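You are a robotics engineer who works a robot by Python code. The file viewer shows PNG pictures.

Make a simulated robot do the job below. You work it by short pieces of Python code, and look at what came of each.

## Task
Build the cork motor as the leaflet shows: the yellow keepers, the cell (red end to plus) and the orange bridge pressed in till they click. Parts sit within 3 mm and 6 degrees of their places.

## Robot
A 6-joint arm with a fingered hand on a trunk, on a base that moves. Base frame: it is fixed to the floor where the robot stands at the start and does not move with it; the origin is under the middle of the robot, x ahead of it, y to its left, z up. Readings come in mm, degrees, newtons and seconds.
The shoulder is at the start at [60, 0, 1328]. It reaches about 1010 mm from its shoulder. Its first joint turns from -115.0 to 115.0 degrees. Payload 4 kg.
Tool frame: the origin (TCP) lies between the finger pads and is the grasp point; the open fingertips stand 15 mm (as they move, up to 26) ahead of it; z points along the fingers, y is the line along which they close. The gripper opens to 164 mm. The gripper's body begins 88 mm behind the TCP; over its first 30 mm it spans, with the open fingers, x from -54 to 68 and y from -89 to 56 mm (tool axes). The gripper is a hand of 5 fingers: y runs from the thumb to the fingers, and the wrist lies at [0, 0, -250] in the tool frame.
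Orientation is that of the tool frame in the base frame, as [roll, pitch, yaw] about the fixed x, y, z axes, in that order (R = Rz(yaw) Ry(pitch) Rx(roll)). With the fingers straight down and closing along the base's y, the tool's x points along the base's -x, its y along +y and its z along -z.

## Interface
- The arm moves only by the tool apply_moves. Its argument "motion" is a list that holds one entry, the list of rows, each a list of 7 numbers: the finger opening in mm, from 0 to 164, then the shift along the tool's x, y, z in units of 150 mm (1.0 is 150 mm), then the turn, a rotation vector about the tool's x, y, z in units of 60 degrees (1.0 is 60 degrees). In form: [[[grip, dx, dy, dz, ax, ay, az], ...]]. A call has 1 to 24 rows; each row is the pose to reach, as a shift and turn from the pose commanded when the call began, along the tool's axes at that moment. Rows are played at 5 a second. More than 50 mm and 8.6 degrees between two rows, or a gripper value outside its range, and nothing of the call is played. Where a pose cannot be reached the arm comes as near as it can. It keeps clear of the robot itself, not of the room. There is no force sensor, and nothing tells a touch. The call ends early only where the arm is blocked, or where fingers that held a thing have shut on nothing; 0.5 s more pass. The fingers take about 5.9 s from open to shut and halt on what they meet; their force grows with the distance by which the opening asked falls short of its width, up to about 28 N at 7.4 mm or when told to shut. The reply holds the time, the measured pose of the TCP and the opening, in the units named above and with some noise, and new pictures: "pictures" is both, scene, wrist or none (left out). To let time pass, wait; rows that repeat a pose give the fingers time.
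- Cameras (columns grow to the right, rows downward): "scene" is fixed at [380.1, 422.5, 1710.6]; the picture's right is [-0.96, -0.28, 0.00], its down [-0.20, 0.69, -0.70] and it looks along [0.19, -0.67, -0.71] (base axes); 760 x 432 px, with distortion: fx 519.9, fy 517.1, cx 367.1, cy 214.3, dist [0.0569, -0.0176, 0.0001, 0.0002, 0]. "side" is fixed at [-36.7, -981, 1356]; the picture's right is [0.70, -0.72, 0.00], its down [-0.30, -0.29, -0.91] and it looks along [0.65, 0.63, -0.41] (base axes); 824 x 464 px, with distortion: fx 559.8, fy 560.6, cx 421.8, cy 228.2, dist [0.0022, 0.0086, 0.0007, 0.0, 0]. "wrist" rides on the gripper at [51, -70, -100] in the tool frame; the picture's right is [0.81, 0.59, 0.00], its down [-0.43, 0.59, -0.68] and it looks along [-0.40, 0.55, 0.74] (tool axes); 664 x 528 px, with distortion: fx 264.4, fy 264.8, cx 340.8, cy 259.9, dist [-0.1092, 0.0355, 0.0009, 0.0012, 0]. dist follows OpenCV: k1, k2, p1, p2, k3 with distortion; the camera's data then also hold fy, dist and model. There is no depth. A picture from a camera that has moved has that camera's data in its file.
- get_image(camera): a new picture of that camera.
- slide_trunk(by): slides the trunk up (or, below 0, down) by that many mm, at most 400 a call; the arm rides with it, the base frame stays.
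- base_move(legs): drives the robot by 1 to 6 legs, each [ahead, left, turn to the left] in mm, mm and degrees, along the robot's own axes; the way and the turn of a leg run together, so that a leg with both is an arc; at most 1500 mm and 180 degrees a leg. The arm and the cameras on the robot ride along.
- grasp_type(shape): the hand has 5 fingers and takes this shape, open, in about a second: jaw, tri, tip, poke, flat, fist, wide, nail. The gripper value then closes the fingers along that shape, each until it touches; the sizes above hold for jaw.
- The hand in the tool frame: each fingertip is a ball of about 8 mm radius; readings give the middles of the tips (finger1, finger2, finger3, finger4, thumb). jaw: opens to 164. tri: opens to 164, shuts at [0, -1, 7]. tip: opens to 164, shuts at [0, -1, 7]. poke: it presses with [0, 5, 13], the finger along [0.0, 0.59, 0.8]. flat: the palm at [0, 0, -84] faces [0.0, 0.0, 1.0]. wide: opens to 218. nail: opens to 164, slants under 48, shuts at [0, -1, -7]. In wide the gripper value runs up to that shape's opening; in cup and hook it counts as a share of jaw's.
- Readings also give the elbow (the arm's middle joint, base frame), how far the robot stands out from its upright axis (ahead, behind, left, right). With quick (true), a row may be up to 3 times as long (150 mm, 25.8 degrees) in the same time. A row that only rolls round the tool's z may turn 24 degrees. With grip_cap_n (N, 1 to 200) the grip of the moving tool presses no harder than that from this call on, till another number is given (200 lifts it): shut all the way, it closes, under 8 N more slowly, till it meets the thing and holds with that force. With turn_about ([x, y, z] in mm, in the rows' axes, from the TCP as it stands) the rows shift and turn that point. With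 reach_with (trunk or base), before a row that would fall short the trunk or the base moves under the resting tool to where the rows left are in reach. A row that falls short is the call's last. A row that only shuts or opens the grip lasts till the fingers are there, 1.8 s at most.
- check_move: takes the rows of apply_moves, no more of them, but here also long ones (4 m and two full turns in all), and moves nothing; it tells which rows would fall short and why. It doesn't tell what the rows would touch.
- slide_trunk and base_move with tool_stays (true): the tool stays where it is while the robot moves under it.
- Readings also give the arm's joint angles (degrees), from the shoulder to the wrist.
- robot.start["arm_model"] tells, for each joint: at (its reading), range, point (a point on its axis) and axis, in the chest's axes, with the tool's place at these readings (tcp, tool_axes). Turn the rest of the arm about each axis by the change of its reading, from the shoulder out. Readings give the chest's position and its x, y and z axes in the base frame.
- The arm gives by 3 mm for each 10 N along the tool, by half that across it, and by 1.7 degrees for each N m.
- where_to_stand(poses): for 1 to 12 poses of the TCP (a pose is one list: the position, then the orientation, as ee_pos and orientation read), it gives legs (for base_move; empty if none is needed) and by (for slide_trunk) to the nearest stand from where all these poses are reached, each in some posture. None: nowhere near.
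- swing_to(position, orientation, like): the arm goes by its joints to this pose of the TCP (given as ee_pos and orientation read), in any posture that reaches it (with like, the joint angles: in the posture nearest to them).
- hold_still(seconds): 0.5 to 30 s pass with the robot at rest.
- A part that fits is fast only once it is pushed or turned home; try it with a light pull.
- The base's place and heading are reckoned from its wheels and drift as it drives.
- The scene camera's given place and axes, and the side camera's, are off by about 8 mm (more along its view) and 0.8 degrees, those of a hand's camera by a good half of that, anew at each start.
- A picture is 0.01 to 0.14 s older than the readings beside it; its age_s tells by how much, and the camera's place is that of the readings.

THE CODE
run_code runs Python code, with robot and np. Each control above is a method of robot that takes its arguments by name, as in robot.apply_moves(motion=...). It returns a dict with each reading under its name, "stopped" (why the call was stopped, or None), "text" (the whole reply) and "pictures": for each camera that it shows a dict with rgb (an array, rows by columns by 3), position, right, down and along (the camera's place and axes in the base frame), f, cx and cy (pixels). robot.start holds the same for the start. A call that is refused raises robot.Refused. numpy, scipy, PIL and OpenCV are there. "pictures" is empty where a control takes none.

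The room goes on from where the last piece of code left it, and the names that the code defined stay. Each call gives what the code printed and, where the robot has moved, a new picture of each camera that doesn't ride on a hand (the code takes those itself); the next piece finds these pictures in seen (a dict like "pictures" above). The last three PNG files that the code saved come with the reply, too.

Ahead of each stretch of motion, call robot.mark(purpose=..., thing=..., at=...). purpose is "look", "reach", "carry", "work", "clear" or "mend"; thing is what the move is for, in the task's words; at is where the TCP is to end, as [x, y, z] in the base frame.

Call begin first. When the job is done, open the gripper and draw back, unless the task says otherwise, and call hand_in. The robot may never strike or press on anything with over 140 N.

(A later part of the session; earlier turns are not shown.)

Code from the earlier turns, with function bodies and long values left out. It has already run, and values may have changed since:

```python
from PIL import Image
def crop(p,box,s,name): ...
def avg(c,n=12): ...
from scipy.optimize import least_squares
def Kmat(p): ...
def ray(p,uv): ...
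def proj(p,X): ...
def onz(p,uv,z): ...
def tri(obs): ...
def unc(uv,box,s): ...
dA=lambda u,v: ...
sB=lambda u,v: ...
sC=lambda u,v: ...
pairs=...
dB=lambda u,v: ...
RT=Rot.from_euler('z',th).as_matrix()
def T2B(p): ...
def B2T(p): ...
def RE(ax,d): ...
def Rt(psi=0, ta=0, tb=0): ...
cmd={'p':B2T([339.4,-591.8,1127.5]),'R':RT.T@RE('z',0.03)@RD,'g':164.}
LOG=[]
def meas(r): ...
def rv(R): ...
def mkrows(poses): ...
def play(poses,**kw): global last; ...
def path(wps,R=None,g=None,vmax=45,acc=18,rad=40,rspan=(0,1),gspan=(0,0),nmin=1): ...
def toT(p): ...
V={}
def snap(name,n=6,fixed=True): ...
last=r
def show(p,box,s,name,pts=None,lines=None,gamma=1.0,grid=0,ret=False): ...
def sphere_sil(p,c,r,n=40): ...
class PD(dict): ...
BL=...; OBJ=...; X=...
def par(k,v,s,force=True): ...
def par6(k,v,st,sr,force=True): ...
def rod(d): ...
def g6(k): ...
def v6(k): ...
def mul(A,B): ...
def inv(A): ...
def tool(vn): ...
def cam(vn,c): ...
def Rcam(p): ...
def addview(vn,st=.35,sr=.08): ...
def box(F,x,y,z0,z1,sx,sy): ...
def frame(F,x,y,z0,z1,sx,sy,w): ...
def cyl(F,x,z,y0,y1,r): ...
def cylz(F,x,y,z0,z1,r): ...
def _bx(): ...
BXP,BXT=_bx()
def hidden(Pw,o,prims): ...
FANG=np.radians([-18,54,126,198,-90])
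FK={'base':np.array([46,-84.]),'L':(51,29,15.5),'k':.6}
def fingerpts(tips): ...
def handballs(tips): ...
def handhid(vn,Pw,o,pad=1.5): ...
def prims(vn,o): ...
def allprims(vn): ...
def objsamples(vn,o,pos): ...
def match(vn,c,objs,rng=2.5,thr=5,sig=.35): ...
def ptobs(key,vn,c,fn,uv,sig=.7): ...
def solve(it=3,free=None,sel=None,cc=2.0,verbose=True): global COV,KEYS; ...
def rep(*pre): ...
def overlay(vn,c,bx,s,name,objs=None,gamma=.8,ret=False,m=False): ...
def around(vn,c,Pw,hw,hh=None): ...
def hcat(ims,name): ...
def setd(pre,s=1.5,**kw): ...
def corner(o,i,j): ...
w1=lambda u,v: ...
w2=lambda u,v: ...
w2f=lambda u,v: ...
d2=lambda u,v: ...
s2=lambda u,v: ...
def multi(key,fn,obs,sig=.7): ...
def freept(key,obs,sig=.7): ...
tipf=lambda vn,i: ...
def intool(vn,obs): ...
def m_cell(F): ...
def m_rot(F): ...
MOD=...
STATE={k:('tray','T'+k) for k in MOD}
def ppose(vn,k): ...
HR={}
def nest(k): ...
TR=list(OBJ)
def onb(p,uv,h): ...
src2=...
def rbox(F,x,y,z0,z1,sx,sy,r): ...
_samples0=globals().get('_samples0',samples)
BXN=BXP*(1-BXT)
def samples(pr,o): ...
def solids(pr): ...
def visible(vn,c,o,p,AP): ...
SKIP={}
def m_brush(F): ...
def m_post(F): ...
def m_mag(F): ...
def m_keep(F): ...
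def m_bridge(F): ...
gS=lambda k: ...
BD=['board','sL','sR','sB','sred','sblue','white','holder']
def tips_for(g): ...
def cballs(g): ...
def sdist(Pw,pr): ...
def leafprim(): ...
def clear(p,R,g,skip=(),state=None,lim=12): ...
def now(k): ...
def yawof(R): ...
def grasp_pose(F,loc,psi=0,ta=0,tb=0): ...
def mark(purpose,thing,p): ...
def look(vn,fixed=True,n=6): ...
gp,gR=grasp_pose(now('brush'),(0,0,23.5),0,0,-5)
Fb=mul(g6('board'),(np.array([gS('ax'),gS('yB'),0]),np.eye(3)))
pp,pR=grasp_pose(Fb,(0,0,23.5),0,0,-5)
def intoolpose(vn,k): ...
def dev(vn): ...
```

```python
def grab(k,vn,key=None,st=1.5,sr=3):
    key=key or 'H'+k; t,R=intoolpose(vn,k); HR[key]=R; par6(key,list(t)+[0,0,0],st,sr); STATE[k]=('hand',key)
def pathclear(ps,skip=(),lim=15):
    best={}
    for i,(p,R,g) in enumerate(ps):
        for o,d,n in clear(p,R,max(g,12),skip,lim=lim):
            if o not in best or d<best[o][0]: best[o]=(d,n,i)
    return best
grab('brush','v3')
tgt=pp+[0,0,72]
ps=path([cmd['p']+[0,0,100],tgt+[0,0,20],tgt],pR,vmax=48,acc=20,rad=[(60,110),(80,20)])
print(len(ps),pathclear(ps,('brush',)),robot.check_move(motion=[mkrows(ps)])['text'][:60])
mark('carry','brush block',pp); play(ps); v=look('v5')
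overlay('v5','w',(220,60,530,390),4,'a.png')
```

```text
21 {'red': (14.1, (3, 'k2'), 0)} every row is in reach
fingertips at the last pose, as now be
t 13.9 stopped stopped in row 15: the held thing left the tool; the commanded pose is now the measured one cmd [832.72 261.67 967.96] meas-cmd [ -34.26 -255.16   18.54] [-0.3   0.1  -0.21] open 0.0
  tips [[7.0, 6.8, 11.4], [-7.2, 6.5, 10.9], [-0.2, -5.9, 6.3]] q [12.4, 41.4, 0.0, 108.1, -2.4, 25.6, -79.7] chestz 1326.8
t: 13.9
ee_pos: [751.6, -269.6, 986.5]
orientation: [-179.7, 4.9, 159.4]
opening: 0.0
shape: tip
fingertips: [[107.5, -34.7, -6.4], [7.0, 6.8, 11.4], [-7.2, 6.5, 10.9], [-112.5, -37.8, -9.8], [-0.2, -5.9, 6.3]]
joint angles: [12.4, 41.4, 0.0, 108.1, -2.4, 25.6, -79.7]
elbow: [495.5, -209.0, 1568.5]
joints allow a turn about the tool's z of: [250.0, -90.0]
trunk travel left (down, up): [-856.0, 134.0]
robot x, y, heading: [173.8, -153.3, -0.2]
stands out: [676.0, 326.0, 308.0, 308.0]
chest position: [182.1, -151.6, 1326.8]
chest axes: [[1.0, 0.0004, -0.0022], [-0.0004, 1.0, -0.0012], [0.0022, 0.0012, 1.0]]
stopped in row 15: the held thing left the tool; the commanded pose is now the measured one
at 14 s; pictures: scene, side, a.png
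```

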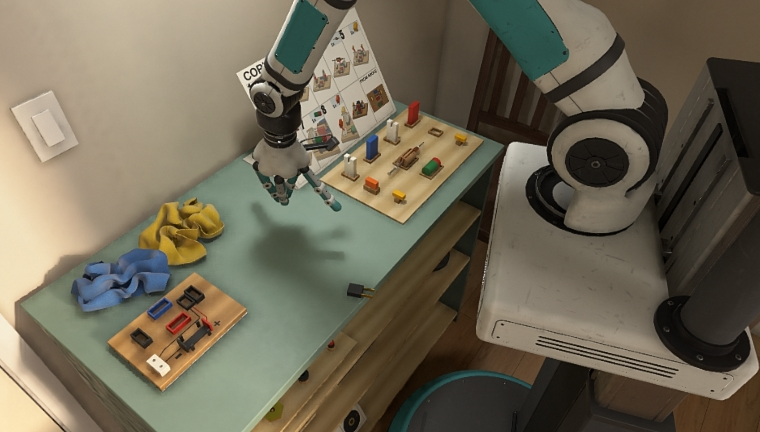

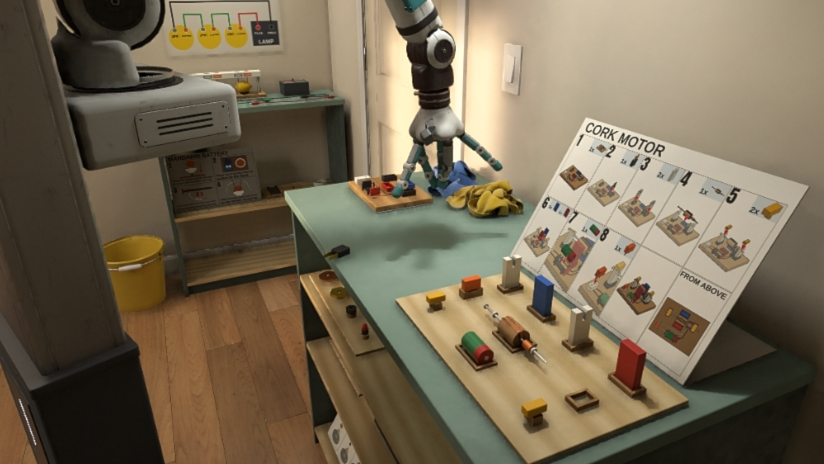

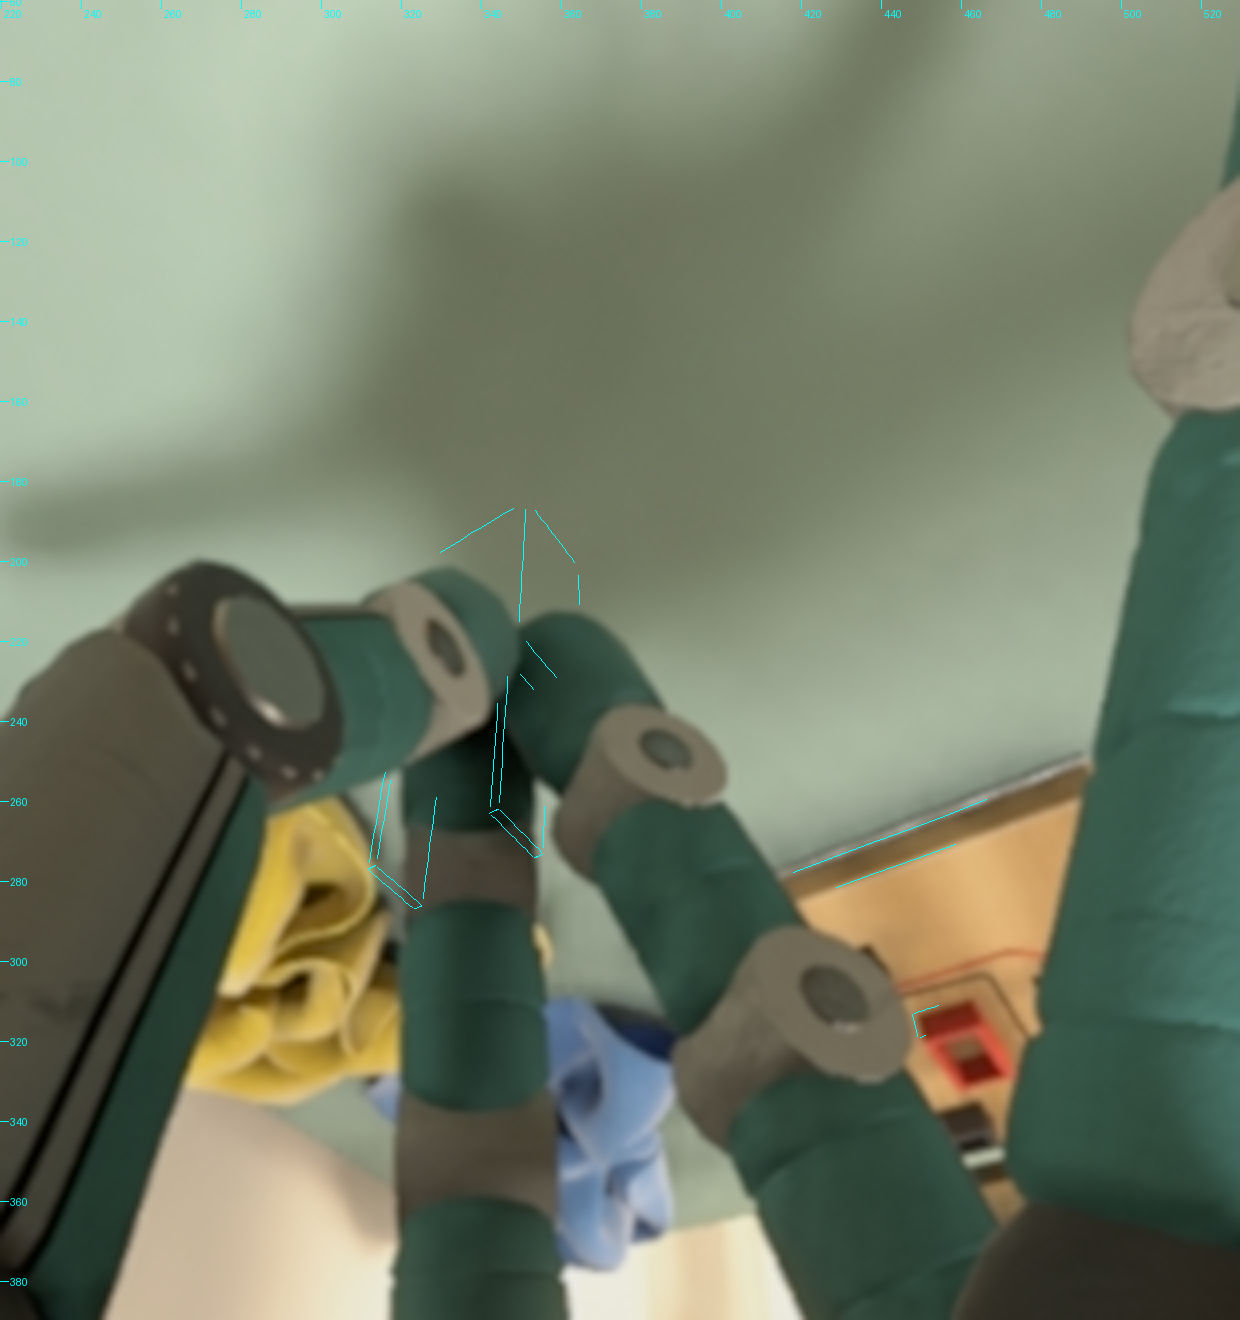

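```python
cmd['p'],cmd['R']=V['v5']['base']; cmd['g']=0; V['v5']['cmd']=dict(cmd); print(cmd)
a=show(V['v5']['s'],(335,272,385,312),13,None,grid=10,ret=True,gamma=.75); b=show(V['v5']['d'],(312,232,362,272),13,None,grid=10,ret=True,gamma=.7)
hcat([a,b],'a.png')
print(tri([(cam('v5','s'),(355.5,290)),(cam('v5','d'),(341.5,250.5))]))
df=np.abs(V['v5']['d']['f32']-V['v0']['d']['f32']); show({'f32':df*3},(400,220,700,450),2.5,'b.png')
for c,r in LOG: print(r['fingertips'],r['chest position'],r['chest axes'][2])
```

```text
{'p': array([797.81,   6.62, 987.29]), 'R': array([[-1.  ,  0.01,  0.09],
       [ 0.01,  1.  , -0.01],
       [-0.09, -0.01, -1.  ]]), 'g': 0}
(array([594.95,  37.07, 855.77]), [array([-0.49, -0.52]), array([-0.62,  0.39])])
[[113.2, -36.8, -10.8], [18.0, 23.8, 7.5], [-17.9, 24.3, 6.5], [-112.3, -36.1, -11.6], [0.3, -30.1, 6.9]] [181.2, -156.2, 1326.9] [0.0007, -0.0015, 1.0]
[[112.1, -36.4, -9.6], [14.0, 19.3, 7.5], [-14.5, 18.8, 7.4], [-111.6, -36.2, -10.0], [0.8, -23.3, 6.5]] [181.2, -156.4, 1326.9] [0.0008, -0.0016, 1.0]
[[100.1, -31.3, -0.3], [7.1, 11.9, 6.5], [-6.5, 13.0, 5.9], [-99.4, -32.7, -0.3], [-1.3, -12.7, 6.4]] [181.1, -156.4, 1326.9] [0.0007, -0.0016, 1.0]
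[[107.5, -34.7, -6.4], [7.0, 6.8, 11.4], [-7.2, 6.5, 10.9], [-112.5, -37.8, -9.8], [-0.2, -5.9, 6.3]] [182.1, -151.6, 1326.8] [0.0022, 0.0012, 1.0]
at 14 s; pictures: a.png, b.png
```

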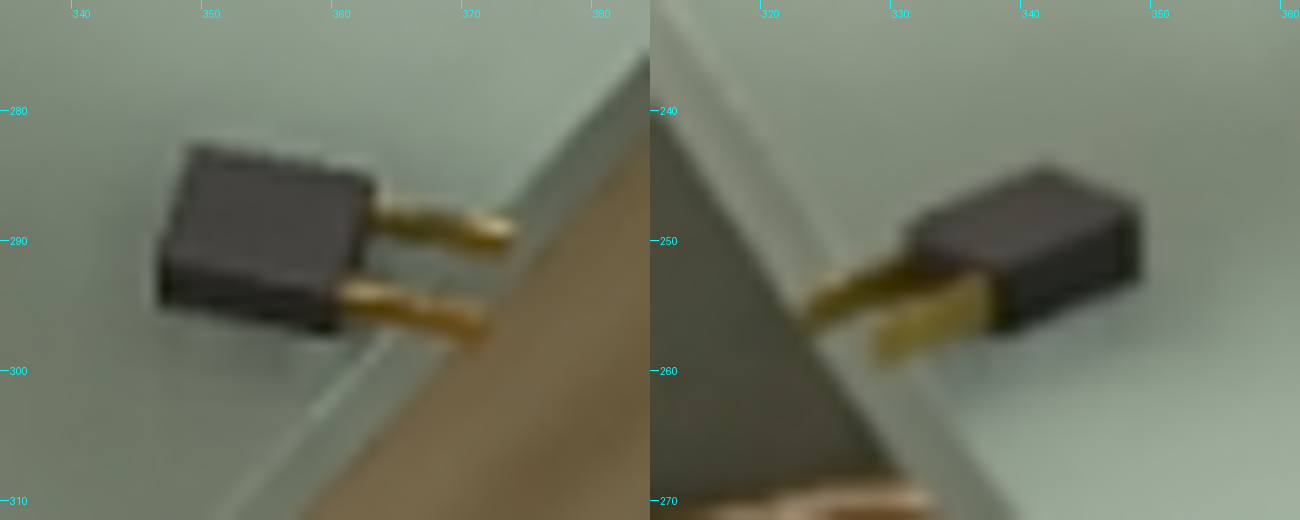

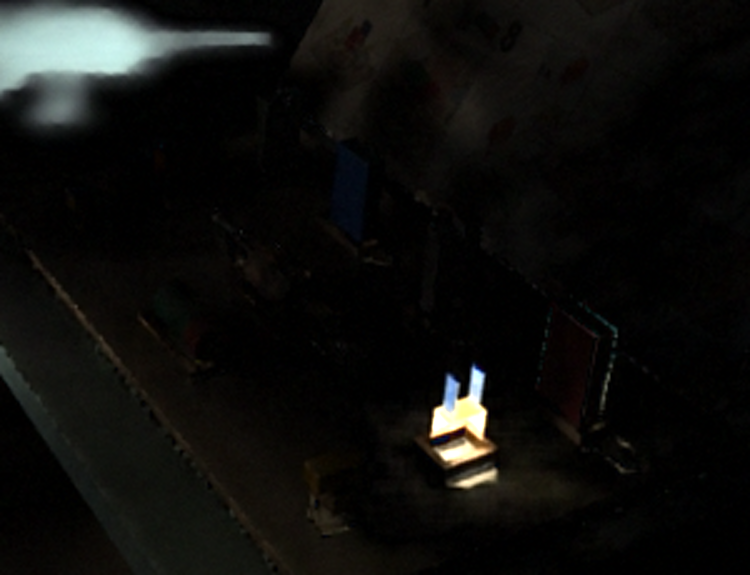

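```python
wn=toT(avg('wrist',4))
hcat([Image.fromarray(V[k]['w']['rgb']).crop((200,0,664,430)) for k in ['v3','v4']]+[Image.fromarray(wn['rgb']).crop((200,0,664,430))],'a.png')
print(wn['position'],V['v5']['w']['position'], np.abs(wn['f32']-V['v5']['w']['f32']).mean())
par6('world',[0]*6,0,0)
cs=cam('v5','s'); cd=cam('v5','d')
ps_=lambda u,v:unc((u,v),(335,272),13); pd_=lambda u,v:unc((u-650,v),(312,232),13)
zt=853
for n,a,b,h in [('botR',ps_(188,143),pd_(1141,205),14),('botL',ps_(157,257),pd_(1042,163),14),('topR',ps_(375,177),pd_(1000,272),14),('topL',ps_(340,283),pd_(905,222),14),('blR',ps_(510,236),pd_(875,350),7),('blL',ps_(485,330),pd_(807,310),7)]:
    print(n,tri([(cs,a),(cd,b)])[0],onz(cs,a,zt+h),onz(cd,b,zt+h))
print('edge',onz(cs,ps_(225,515),zt),onz(cs,ps_(645,65),zt),onz(cd,pd_(690,0),zt),onz(cd,pd_(1005,515),zt))
w=cam('v1','w'); print(onz(w,w1(1086,1146),zt),onz(w,w1(731,0),zt),onz(w,w1(916,590),zt))
```

```text
[ 737.02  -62.24 1084.  ] [ 737.02  -62.24 1084.  ] 3.1028152
botR [612.16  34.03 861.66] [610.1   37.02 867.  ] [608.37  23.2  867.  ]
botL [602.83  54.2  861.81] [600.7   57.04 867.  ] [599.44  43.59 867.  ]
topR [585.31  21.6  861.36] [582.87  24.97 867.  ] [582.08  10.64 867.  ]
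topL [576.99  41.76 862.58] [575.28  44.26 867.  ] [574.37  32.86 867.  ]
blR [563.75  15.13 856.09] [562.4   17.42 860.  ] [561.47   7.52 860.  ]
blL [557.45  31.59 856.07] [555.2   34.05 860.  ] [556.17  24.42 860.  ]
edge [569.74  80.71 853.  ] [567.46 -26.91 853.  ] [574.85 155.88 853.  ] [566.64 -36.84 853.  ]
[573.32 428.81 853.  ] [ 559.29 -558.23  853.  ] [ 562.33 -314.39  853.  ]
at 14 s; pictures: a.png
```

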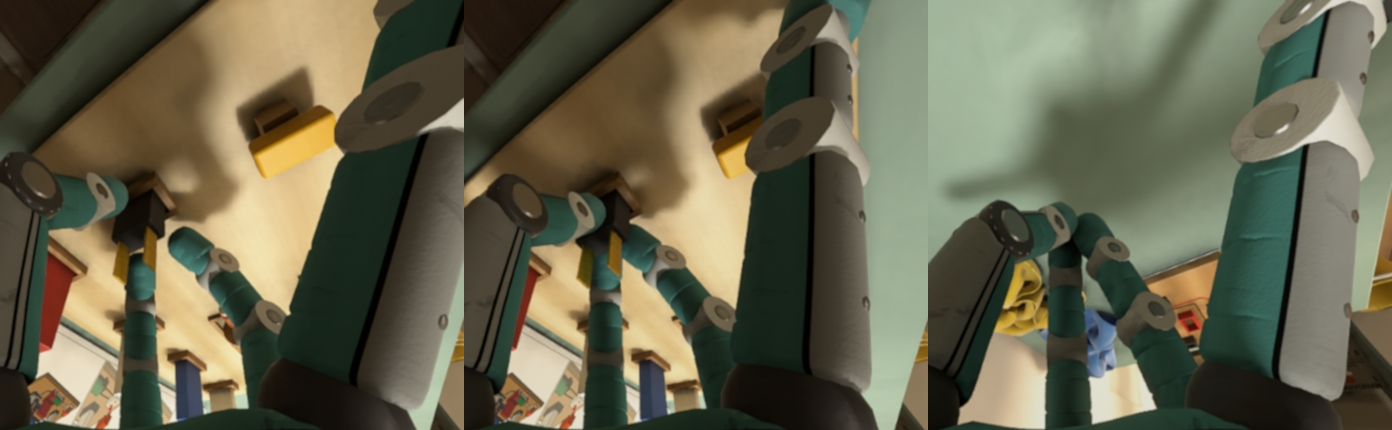

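```python
hcat([Image.fromarray(V['v5']['w']['rgb']).crop((0,0,664,430)),Image.fromarray(np.clip(np.abs(wn['f32']-V['v5']['w']['f32'])*4,0,255).astype(np.uint8)).crop((0,0,664,430))],'a.png')
par6('lie',[607.5,44,856,0,0,21],5,[0,0,5]); par6('Lbrush',[0,0,0]+list(rv(np.array([[0,1,0],[0,0,-1],[-1,0,0.]]).T)),0,0)
STATE['brush']=('lie','Lbrush'); V['v5']['state']=dict(STATE)
par6('table',[567,0,849.5,0,0,-.6],[4,0,3],[0,0,1])
OBJ['table']=lambda vn:[box(g6('table'),275,-70,-20,0,550,1000)]
for rng in (2,1.5,1.5):
    for c in 'sd': match('v5',c,['brush'],rng)
    match('v5','w',BD,rng+1.5)
    solve(2)
rep('lie','board','t_v5','cs','cd')
hcat([overlay('v5','s',(330,267,390,317),11,None,ret=True),overlay('v5','d',(307,227,367,277),11,None,ret=True)],'b.png')
```

```text
n 3095 med 0.21 step 0.129
n 3079 med 0.21 step 0.006
n 3079 med 0.21 step 0.007
lie x=607.12(1.27) y=43.75(1.31) z=855.20(1.16) rz=22.86(2.21)
board x=806.91(1.53) y=302.03(1.43) z=865.19(1.29) rx=0.08(0.08) ry=0.02(0.09) rz=-0.21(0.14)
t_v5 x=0.05(0.34) y=-0.02(0.34) z=-0.01(0.34) rx=-0.01(0.08) ry=-0.00(0.08) rz=-0.01(0.08)
cs x=0.09(3.01) y=5.24(2.82) z=6.28(3.23) rx=-0.24(0.11) ry=0.53(0.16) rz=-0.09(0.12)
cd x=3.03(1.29) y=2.39(0.98) z=-3.85(1.31) rx=0.17(0.07) ry=-0.28(0.09) rz=0.15(0.09)
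at 14 s; pictures: a.png, b.png
```

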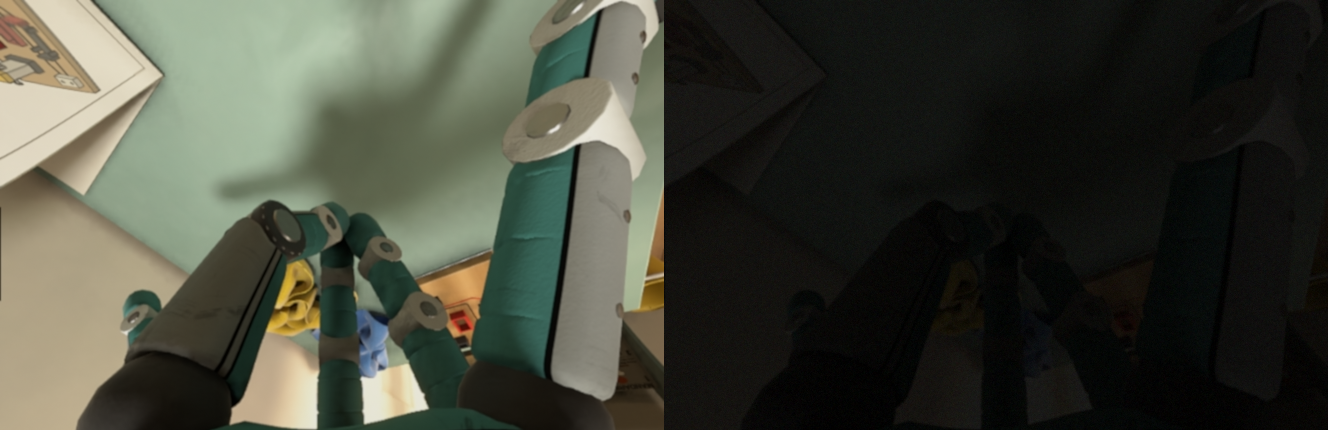

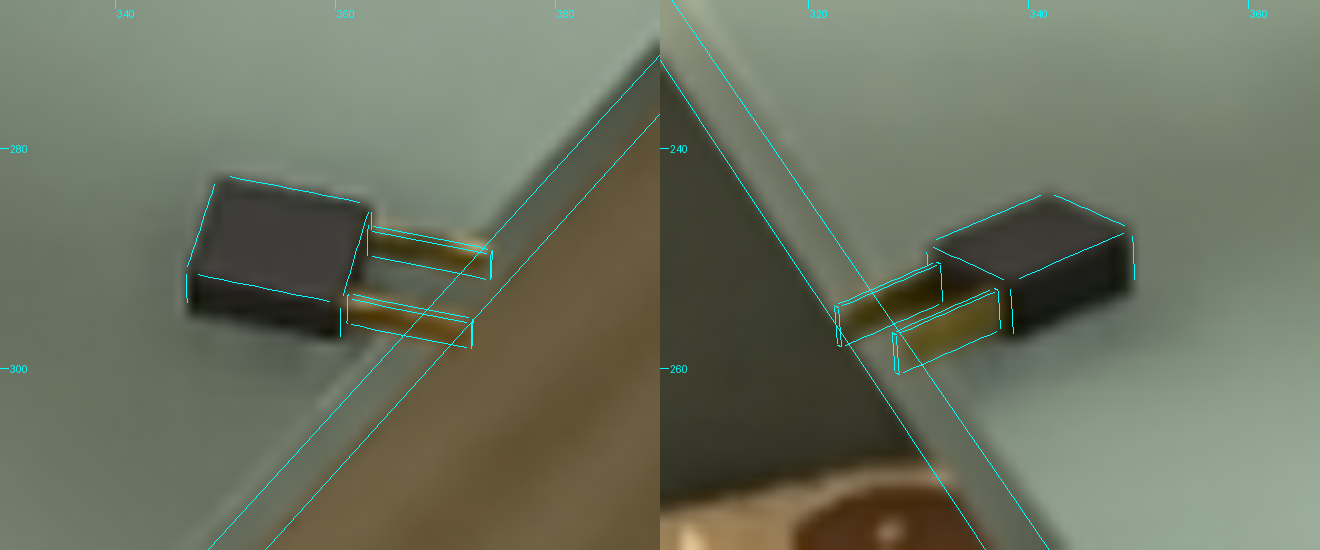

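```python
AM=robot.start['arm_model']
def fk(q,chest=None):
    R=np.eye(3); t=np.zeros(3)
    for i in range(7):
        ax=np.array(AM['axis'][i]); 
        if not ax.any(): continue
        Ri=rod(ax/np.linalg.norm(ax)*(q[i]-AM['at'][i])); p=np.array(AM['point'][i]); t=t+R@(p-Ri@p); R=R@Ri
    C=np.array(last['chest axes']).T
    return B2T(np.array(last['chest position'])+C@(t+R@AM['tcp'])), RT.T@C@R@np.array(AM['tool_axes']).T
def ik(p,R,q0):
    q0=np.array(q0,float)
    def f(q): t,Rq=fk(q); return np.r_[t-p,rv(Rq@R.T)*5,(q-q0)*.003]
    r=least_squares(f,q0); return r.x,np.abs(r.fun[:6]).max()
print(fk(last['joint angles'])[0],cmd['p'])
X['table.z']=848.3; X['table.x']=569.5
print('chest corners',onz(cs,(510,143),1228),onz(cs,(478,318),1228))
def pinch23(F,h=22,tilt=10,up=3,r=34):
    # block frame: z to the blades; returns TCP pose with fingers 2/3 on the block's narrow sides
    zb=F[1][:,2]; y=-zb; z=np.array([0,0,-1.]); R=np.c_[np.cross(y,z),y,z]@RE('x',-tilt)
    c=F[0]+zb*h+[0,0,up]; return c-R@[0,.809*r,7],R
Fl=now('brush'); p23,R23=pinch23(Fl); print(p23,R23,ik(p23,R23,[3,40,0,125,0,-10,0]))
print(clear(p23,R23,68),clear(p23,R23,52))
Hb=mul(inv((p23,R23)),Fl); print(Hb)
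for az in (55,65,75):
  for res in (0,4):
    zt_=np.array([np.cos(np.radians(az)),np.sin(np.radians(az)),0]); y=np.array([0,0,-1.]); Rs=np.c_[np.cross(y,zt_),y,zt_]@RE('x',-10-res)
    pS=mul(g6('board'),(np.array([-35,-83,0]),np.eye(3)))[0]-Rs@Hb[0]
    print(az,res,pS,(Rs@Hb[1])[:,2],clear(pS,Rs,52,('brush',)),[ik(pS,Rs,q0)[0].round() for q0 in ([-5,70,0,100,60,-70,100],[-5,70,0,100,-60,-70,-100])])
```

```text
[797.24   8.12 987.39] [797.81   6.62 987.29]
chest corners [ 406.04 -106.74 1228.  ] [ 298.37  201.69 1228.  ]
[560.77  24.21 860.32] [[-0.39  0.91  0.16]
 [ 0.92  0.38  0.07]
 [ 0.    0.17 -0.98]] (array([  5.04,  52.73,   0.  , 140.38,  -3.68, -23.17,  -4.15]), np.float64(5.563469960797461e-05))
[('brush', 4.3, (2, 2)), ('table', 2.5, (1, 2))] [('brush', -0.4, (2, 2)), ('table', 1.4, (1, 2))]
(array([ 0.  , 48.65, 13.77]), array([[ 1.  ,  0.  ,  0.  ],
       [ 0.  , -0.17, -0.98],
       [ 0.  ,  0.98, -0.17]]))
55 0 [768.67 214.96 915.38] [-0. -0.  1.] [('board', 1.4, (2, 'k2'))] [array([  9.,  77.,   0., 108., -43., -84., 177.]), array([   9.,   77.,    0.,  108.,  -43.,  -84., -183.])]
55 4 [770.69 217.85 915.62] [0.04 0.06 1.  ] [('board', 2.9, (2, 'k2'))] [array([  8.,  75.,  -0., 109., -42., -79., 177.]), array([   8.,   75.,    0.,  109.,  -42.,  -79., -183.])]
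65 0 [769.44 214.52 915.38] [-0. -0.  1.] [('board', 1.5, (2, 'k2'))] [array([ 13.,  78.,  -0., 103., -58., -80., 180.]), array([  13.,   78.,   -0.,  103.,  -58.,  -80., -180.])]
65 4 [770.93 217.71 915.62] [0.03 0.06 1.  ] [('board', 2.9, (2, 'k2'))] [array([ 12.,  75.,  -0., 104., -57., -76., 180.]), array([  12.,   75.,   -0.,  104.,  -57.,  -76., -180.])]
75 0 [770.28 214.21 915.38] [-0. -0.  1.] [('board', 1.5, (2, 'k2'))] [array([ 16.,  79.,  -0.,  96., -71., -78., 185.]), array([  16.,   79.,    0.,   96.,  -71.,  -78., -175.])]
75 4 [771.19 217.61 915.62] [0.02 0.07 1.  ] [('board', 2.9, (2, 'k2'))] [array([ 15.,  76.,  -0.,  98., -71., -74., 186.]), array([  15.,   76.,   -0.,   98.,  -71.,  -74., -174.])]
at 14 s; pictures: none, as the robot has not moved
```

```python
def jpath(p1,R1,qguess,g=None,n=None,lift=0,vmax=42):
    q0=ik(cmd['p'],cmd['R'],last['joint angles'])[0]; q1=ik(p1,R1,qguess)[0]; g=cmd['g'] if g is None else g
    for n in range(n or 4,70):
        k=np.arange(n); v=np.minimum(1,np.minimum((k+.6)/2.5,(n-k-.4)/2.5)); u=np.cumsum(v)/v.sum()
        ps=[fk(q0+(q1-q0)*x) for x in u]; ps=[(p+[0,0,lift*np.sin(np.pi*x)],R,g) for (p,R),x in zip(ps,u)]; ps[-1]=(np.array(p1),R1,g)
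        a=[(cmd['p'],cmd['R'],0)]+ps
        if max(np.linalg.norm(a[i+1][0]-a[i][0]) for i in range(n))<vmax and max(np.linalg.norm(rv(a[i+1][1]@a[i][1].T)) for i in range(n))<8.2: break
    return ps
ps=jpath(p23+[0,0,38],R23,[5,50,0,140,-3,-23,-4],g=68,n=13)
print(len(ps),[p.round() for p,R,g in ps[::3]],pathclear(ps)); c=robot.check_move(motion=[mkrows(ps)])['text']; print(c)
if c.startswith('every row'):
    mark('mend','brush block',p23); play(ps); v=look('v6')
    overlay('v6','w',(250,120,470,340),4.5,'a.png')
```

```text
13 [array([793.,   8., 983.]), array([741.,  17., 946.]), array([675.,  23., 916.]), array([605.,  25., 900.]), array([561.,  24., 898.])] {}
every row is in reach
fingertips at the last pose, as now bent (base frame): [[494.0, -67.0, 898.0], [542.0, -166.0, 888.0], [542.0, -180.0, 888.0], [501.0, -287.0, 902.0], [529.0, -173.0, 890.0]]
t 17.5 stopped None cmd [560.77  24.21 898.32] meas-cmd [ 1.14 -2.33 -1.22] [-0.21  0.24  0.34] open 68.0
  tips [[24.7, 34.7, 7.0], [-24.4, 34.5, 5.9], [-0.2, -41.8, 6.5]] q [4.9, 44.7, 0.0, 144.0, -4.0, -18.5, -4.0] chestz 1326.3
at 18 s; pictures: scene, side, a.png
```

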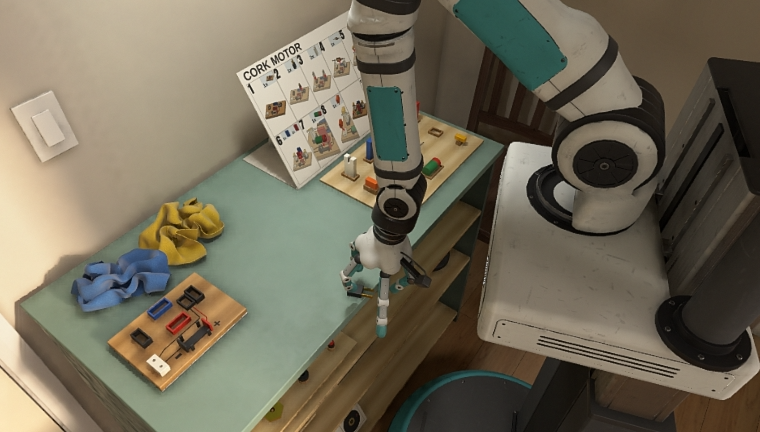

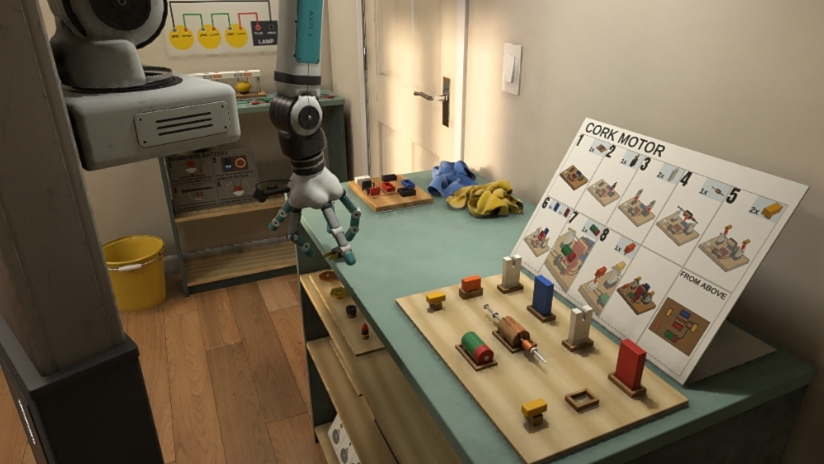

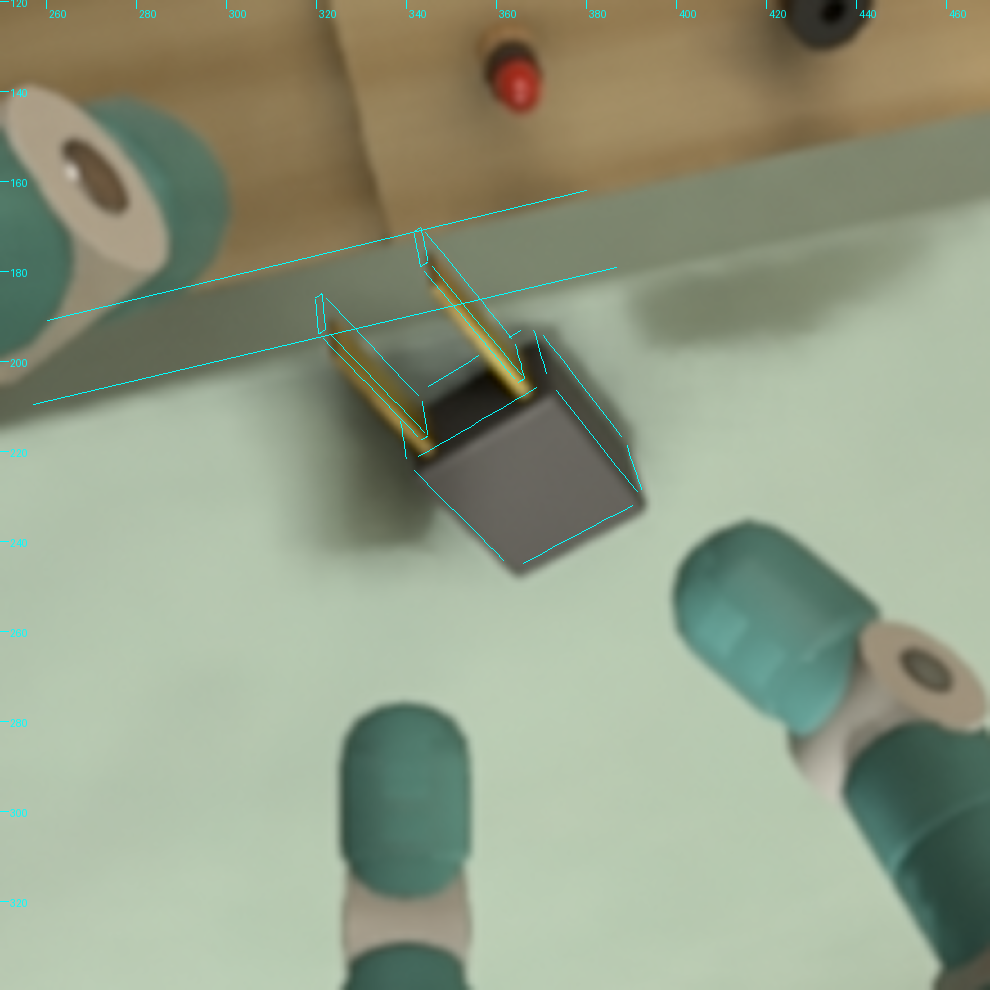

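```python
par('table.th',22,3); OBJ['table']=lambda vn:[box(g6('table'),275,-70,-X['table.th'],0,550,1000)]
BL[('con','lie')]=lambda:np.array([(X['lie.z']-7-X['table.z'])/.2])
for rng in (4,2.5,1.5):
    match('v6','w',['brush'],rng); match('v6','w',['table']+TR+BD,min(rng,2.5)); solve(2)
rep('lie','table','he','t_v6','dbr'); print(dev('v6'))
def fix(p,R,vn):
    # the command that brings the real tool to p,R, from the offset seen in view vn
    t,Rr=tool(vn); c=V[vn]['cmd']; return c['p']+(np.array(p)-t), R@Rr.T@c['R']
Fl=now('brush'); p23,R23=pinch23(Fl,h=21,up=2.8); pc,Rc=fix(p23,R23,'v6'); print(pc-cmd['p'],rv(Rc@cmd['R'].T))
play(path([pc+[0,0,20],pc],Rc,g=64,vmax=12,acc=6,rad=10,rspan=(0,.5))); v=look('v7')
for rng in (3,1.5): match('v7','w',['brush','table'],rng); solve(2)
print(intoolpose('v7','brush'),tool('v7')[0]-p23)
hcat([overlay('v7','w',(280,160,450,340),4.5,None,ret=True),overlay('v7','d',(300,205,375,285),9,None,ret=True)],'a.png')
```

```text
n 3280 med 0.24 step 0.783
n 3273 med 0.24 step 0.396
n 3280 med 0.23 step 0.431
lie x=608.48(0.62) y=43.54(0.45) z=855.98(0.69) rz=23.37(0.21)
table x=570.96(0.62) z=849.01(0.71) rz=-0.60(0.11) th=21.74(0.58)
he x=-5.55(0.48) y=6.43(0.48) z=2.24(0.64) rx=-0.42(0.07) ry=0.32(0.06) rz=-0.23(0.07)
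t_v6 x=-0.19(0.33) y=-0.11(0.34) z=-0.05(0.31) rx=0.02(0.06) ry=0.03(0.07) rz=-0.05(0.06)
dbr sx=23.77(0.17) sy=13.72(0.18) h=29.98(0.23) bx=7.90(0.05) bw=7.71(0.26) bh=52.97(1.50) bt=1.15(0.15) r=1.69(0.30)
[ 1.02 -2.26 -0.54 -0.16  0.2   0.22]
[  1.43   2.04 -36.88] [ 0.16 -0.19  0.29]
t 18.9 stopped None cmd [562.2   26.25 861.44] meas-cmd [-1.72 -1.92  0.06] [-0.03  0.14 -0.05] open 63.8
  tips [[22.6, 31.8, 7.1], [-24.6, 32.1, 7.0], [0.4, -39.3, 5.7]] q [4.7, 52.7, 0.0, 140.2, -3.5, -23.0, -4.3] chestz 1326.3
n 3381 med 0.23 step 0.109
n 3377 med 0.22 step 0.011
(array([-0.04, 49.48, 14.24]), array([[ 1.  , -0.  , -0.  ],
       [-0.  , -0.17, -0.98],
       [-0.  ,  0.98, -0.17]])) [-1.84 -0.32  0.19]
at 19 s; pictures: scene, side, a.png
```

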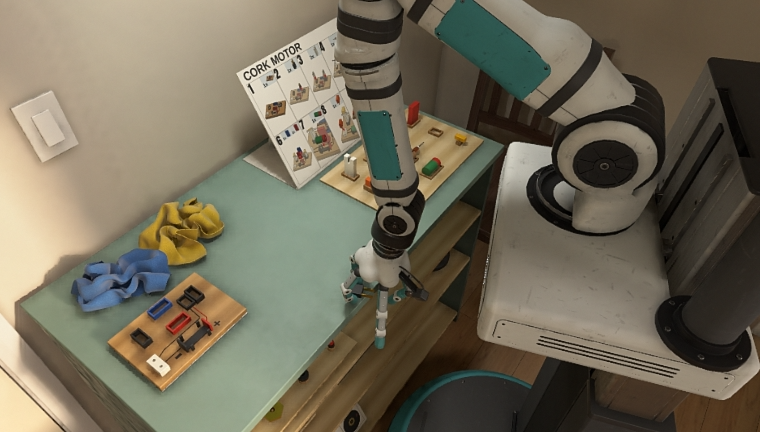

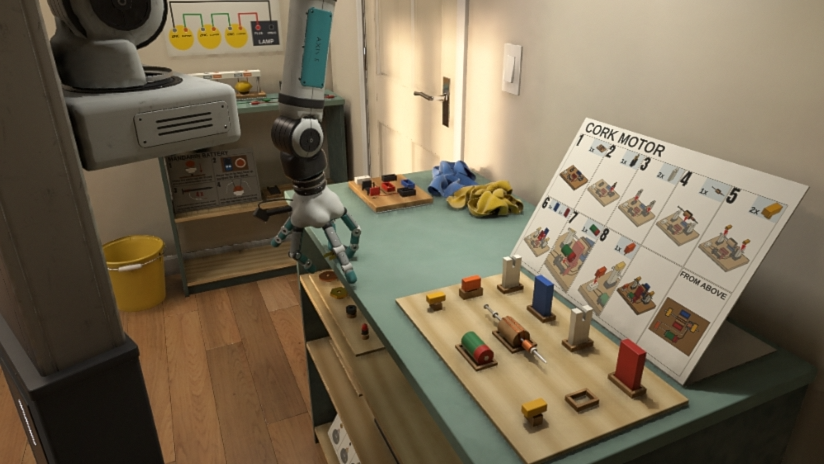

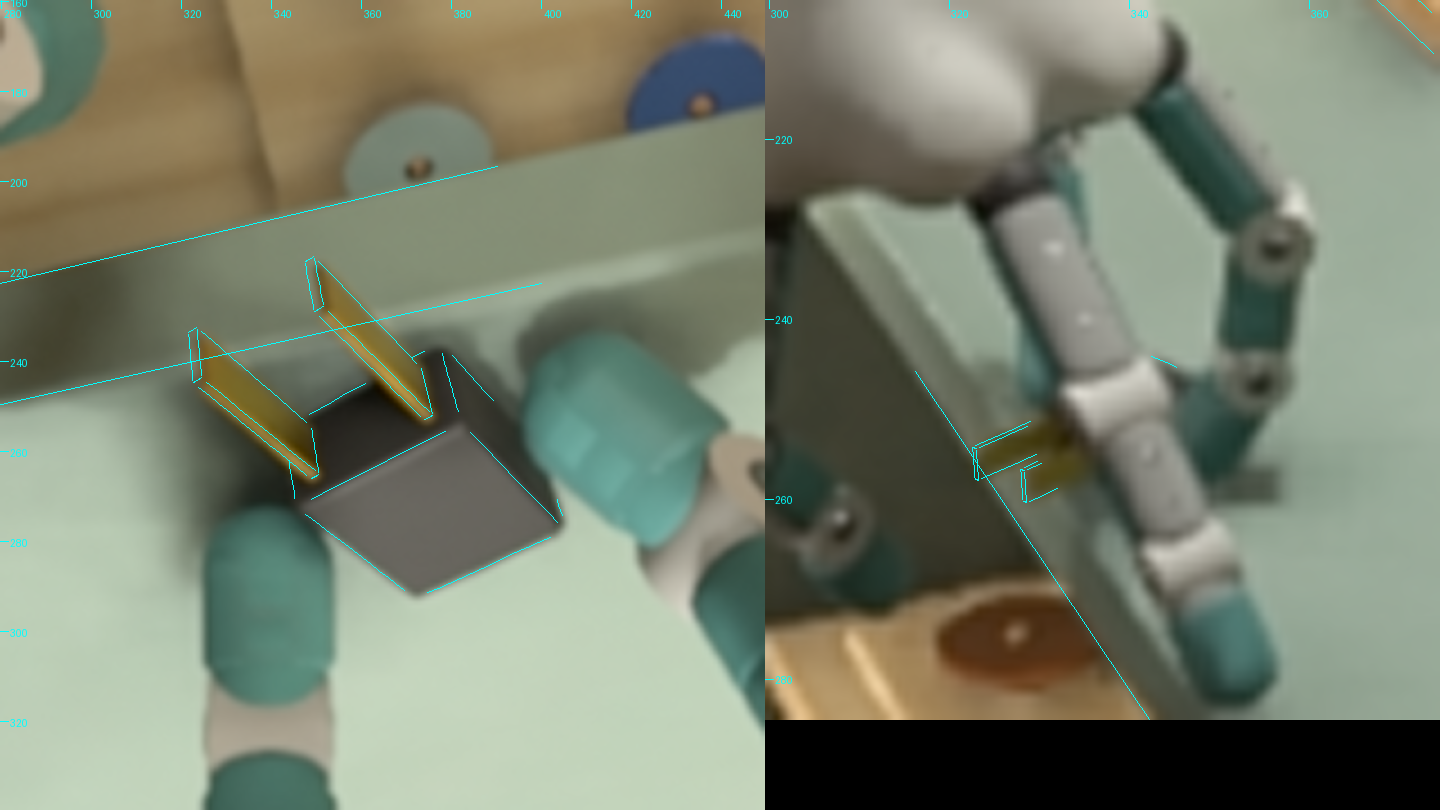

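```python
yh=-Fl[1][:,2]
play([(cmd['p']+yh*3,cmd['R'],48)]*3,grip_cap_n=3); v=look('v8'); print(last['fingertips'])
hcat([overlay('v8','w',(280,160,450,340),4.5,None,ret=True),overlay('v8','s',(325,255,385,315),10,None,ret=True)],'a.png')
```

```text
t 20.0 stopped None cmd [564.95  27.44 861.44] meas-cmd [ 0.83 -1.9   0.66] [ 0.01  0.05 -0.05] open 48.2
  tips [[19.2, 25.9, 6.7], [-19.2, 26.0, 7.0], [1.1, -32.0, 6.2]] q [4.6, 52.5, 0.0, 139.9, -3.7, -22.6, -4.0] chestz 1326.4
[[111.4, -36.9, -10.7], [19.2, 25.9, 6.7], [-19.2, 26.0, 7.0], [-111.8, -37.4, -11.0], [1.1, -32.0, 6.2]]
at 20 s; pictures: scene, side, a.png
```

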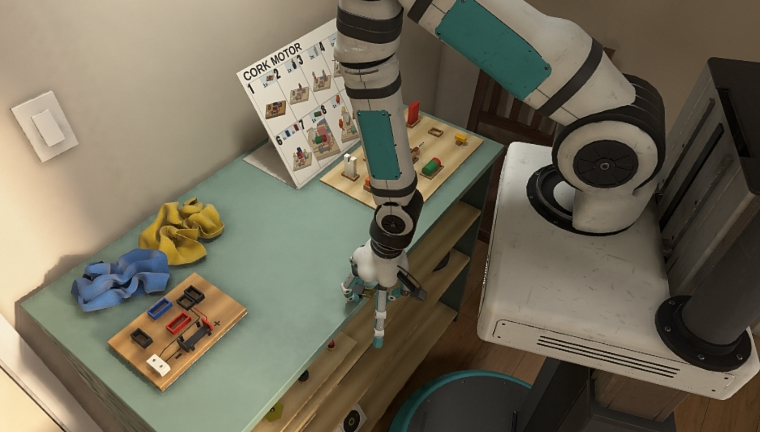

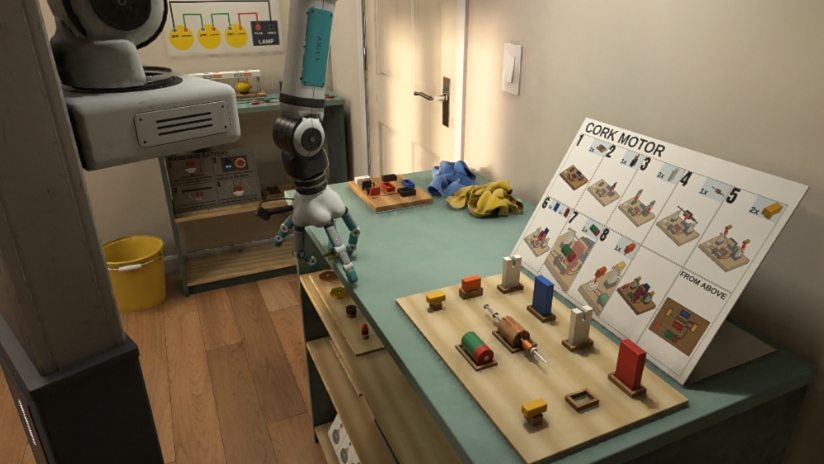

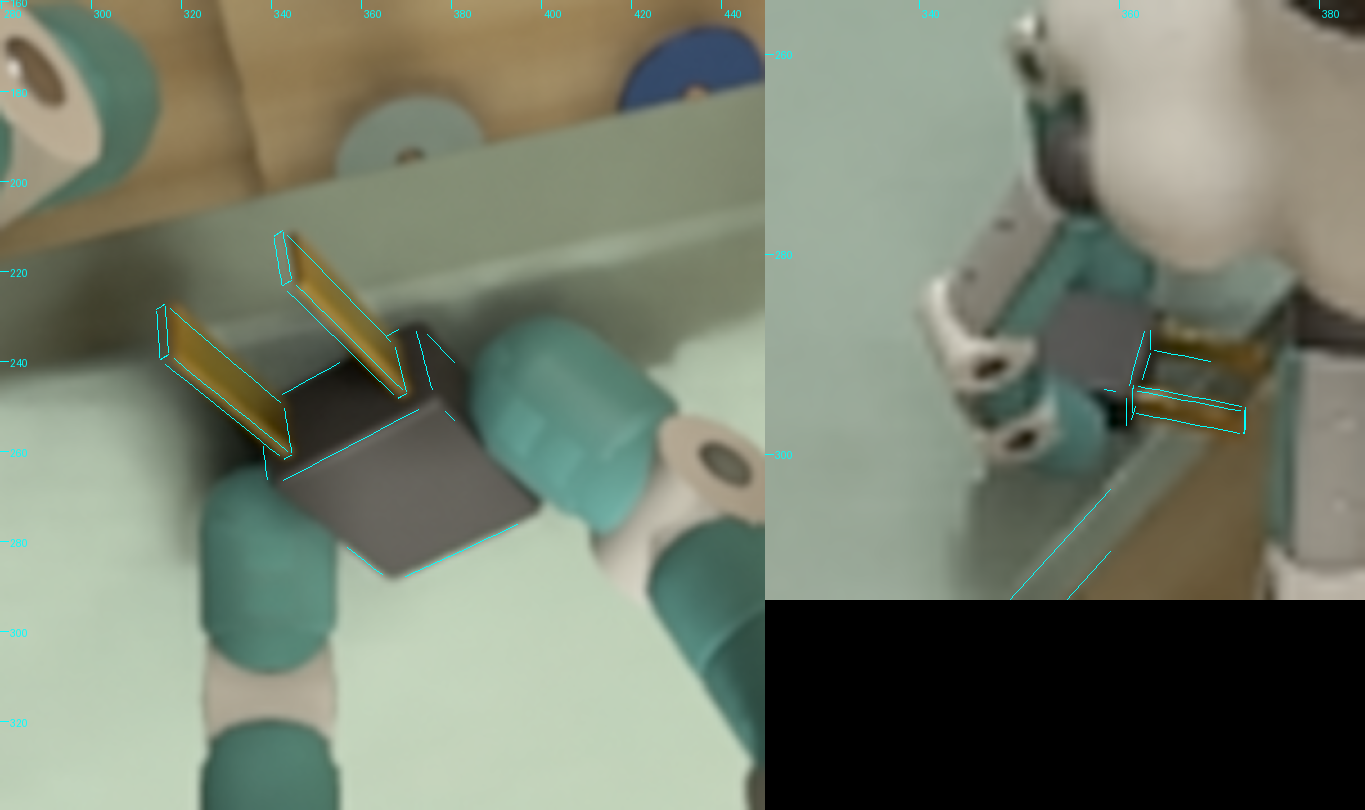

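```python
play([(cmd['p'],cmd['R'],44)]); v=look('v9'); print(last['fingertips'])
hcat([overlay('v9','w',(280,160,450,340),4.5,None,ret=True),show({'f32':np.abs(V['v9']['w']['f32']-V['v8']['w']['f32'])*3},(280,160,450,340),3,None,ret=True)],'a.png')
```

```text
t 20.7 stopped None cmd [564.95  27.44 861.44] meas-cmd [ 0.98 -1.74  0.56] [-0.04 -0.08  0.05] open 45.2
  tips [[19.3, 25.4, 6.3], [-19.2, 24.7, 6.1], [-0.9, -27.8, 6.0]] q [4.6, 52.5, 0.0, 139.9, -3.6, -22.6, -4.0] chestz 1326.3
[[107.0, -35.3, -6.8], [19.3, 25.4, 6.3], [-19.2, 24.7, 6.1], [-107.1, -34.9, -4.9], [-0.9, -27.8, 6.0]]
at 21 s; pictures: scene, side, a.png
```

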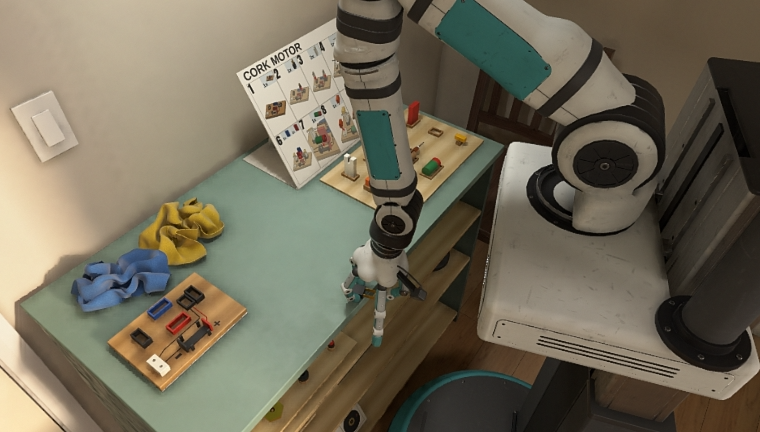

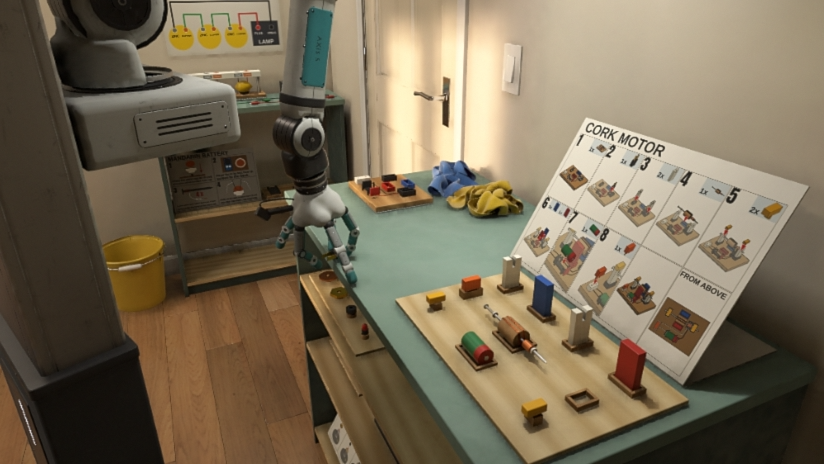

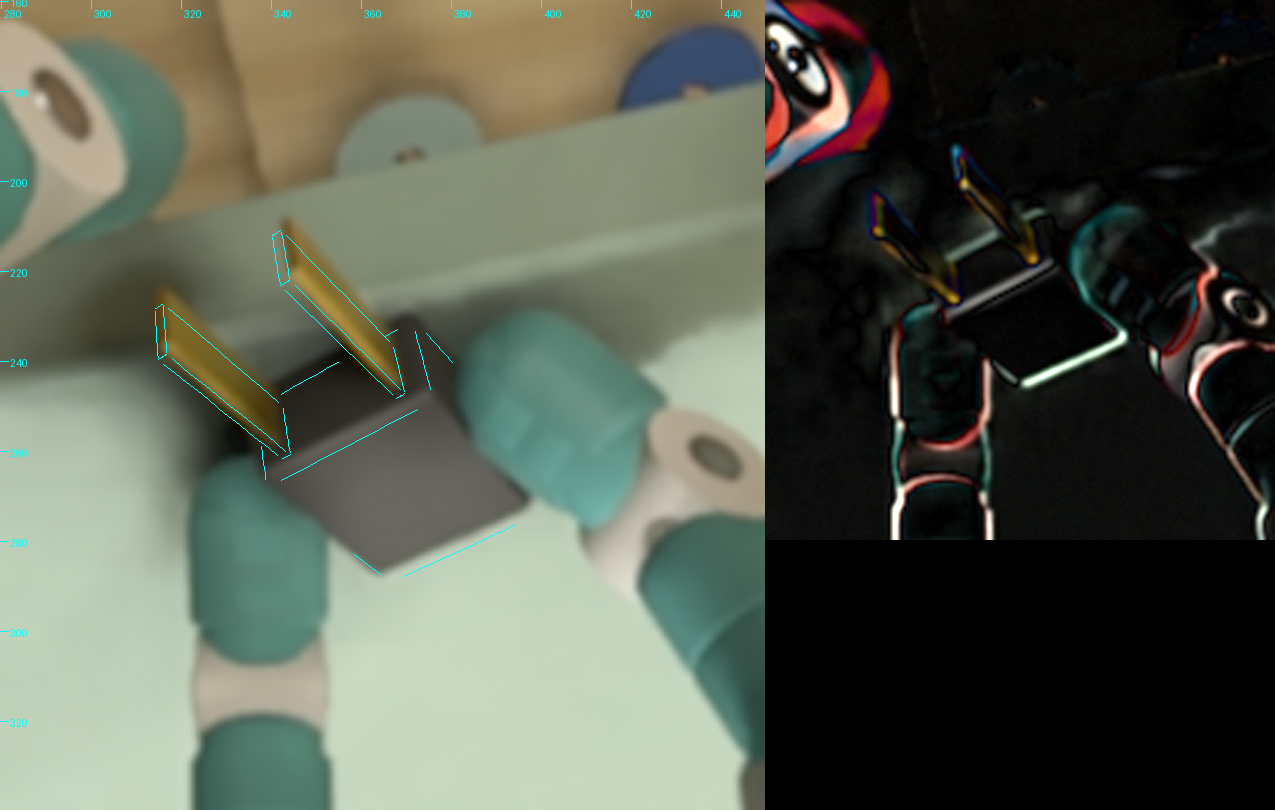

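```python
grab('brush','v9','Hb9',2,4); V['v9']['state']=dict(STATE)
for rng in (3.5,2,1.5): match('v9','w',['brush'],rng); solve(2,free=lambda k:k.startswith('Hb9'),verbose=False)
rep('Hb9')
dirA=np.array([np.cos(np.radians(16)),np.sin(np.radians(16)),0])
p1=cmd['p']+dirA*140+[0,0,20]; R1=rod(np.cross([0,0,1],dirA)*4)@cmd['R']
ps=path([cmd['p']+[0,0,18]+dirA*6,p1],R1,vmax=22,acc=7,rad=[(16,40)])
q=last['joint angles']
for p,R,g in ps: q=ik(p,R,q)[0]; print(q.round(),end=' ')
print(robot.check_move(motion=[mkrows(ps)])['text'])
```

```text
Hb9 x=-1.20(0.25) y=41.62(0.43) z=13.16(0.42) rx=-0.26(0.27) ry=-0.36(0.36) rz=2.23(0.22)
[  4.  52.   0. 140.  -4. -22.  -4.] [  4.  50.  -0. 140.  -4. -19.  -3.] [  4.  48.  -0. 138.  -5. -16.  -2.] [  4.  48.  -0. 135.  -7. -12.  -0.] [  4.  48.  -0. 131. -10.  -8.   3.] [  4.  49.  -0. 128. -19.  -4.  12.] [  4.  49.  -0. 124. -66.  -2.  58.] [   4.   50.   -0.  121. -148.   -3.  141.] [   4.   50.   -0.  119. -161.   -4.  154.] [   4.   51.   -0.  118. -163.   -5.  156.] would fall short: row 8, 9, 10 (row 8: the arm can't take that pose from this posture; short by 16.0 mm and 1.0 degrees; another posture of the arm reaches the last pose; with reach_with the robot looks for a place from which the rows are in reach)
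fingertips at the last pose, as now bent (base frame): [[639.0, -78.0, 884.0], [703.0, -162.0, 878.0], [704.0, -200.0, 878.0], [649.0, -291.0, 883.0], [652.0, -183.0, 872.0]]
at 21 s; pictures: scene, side
```

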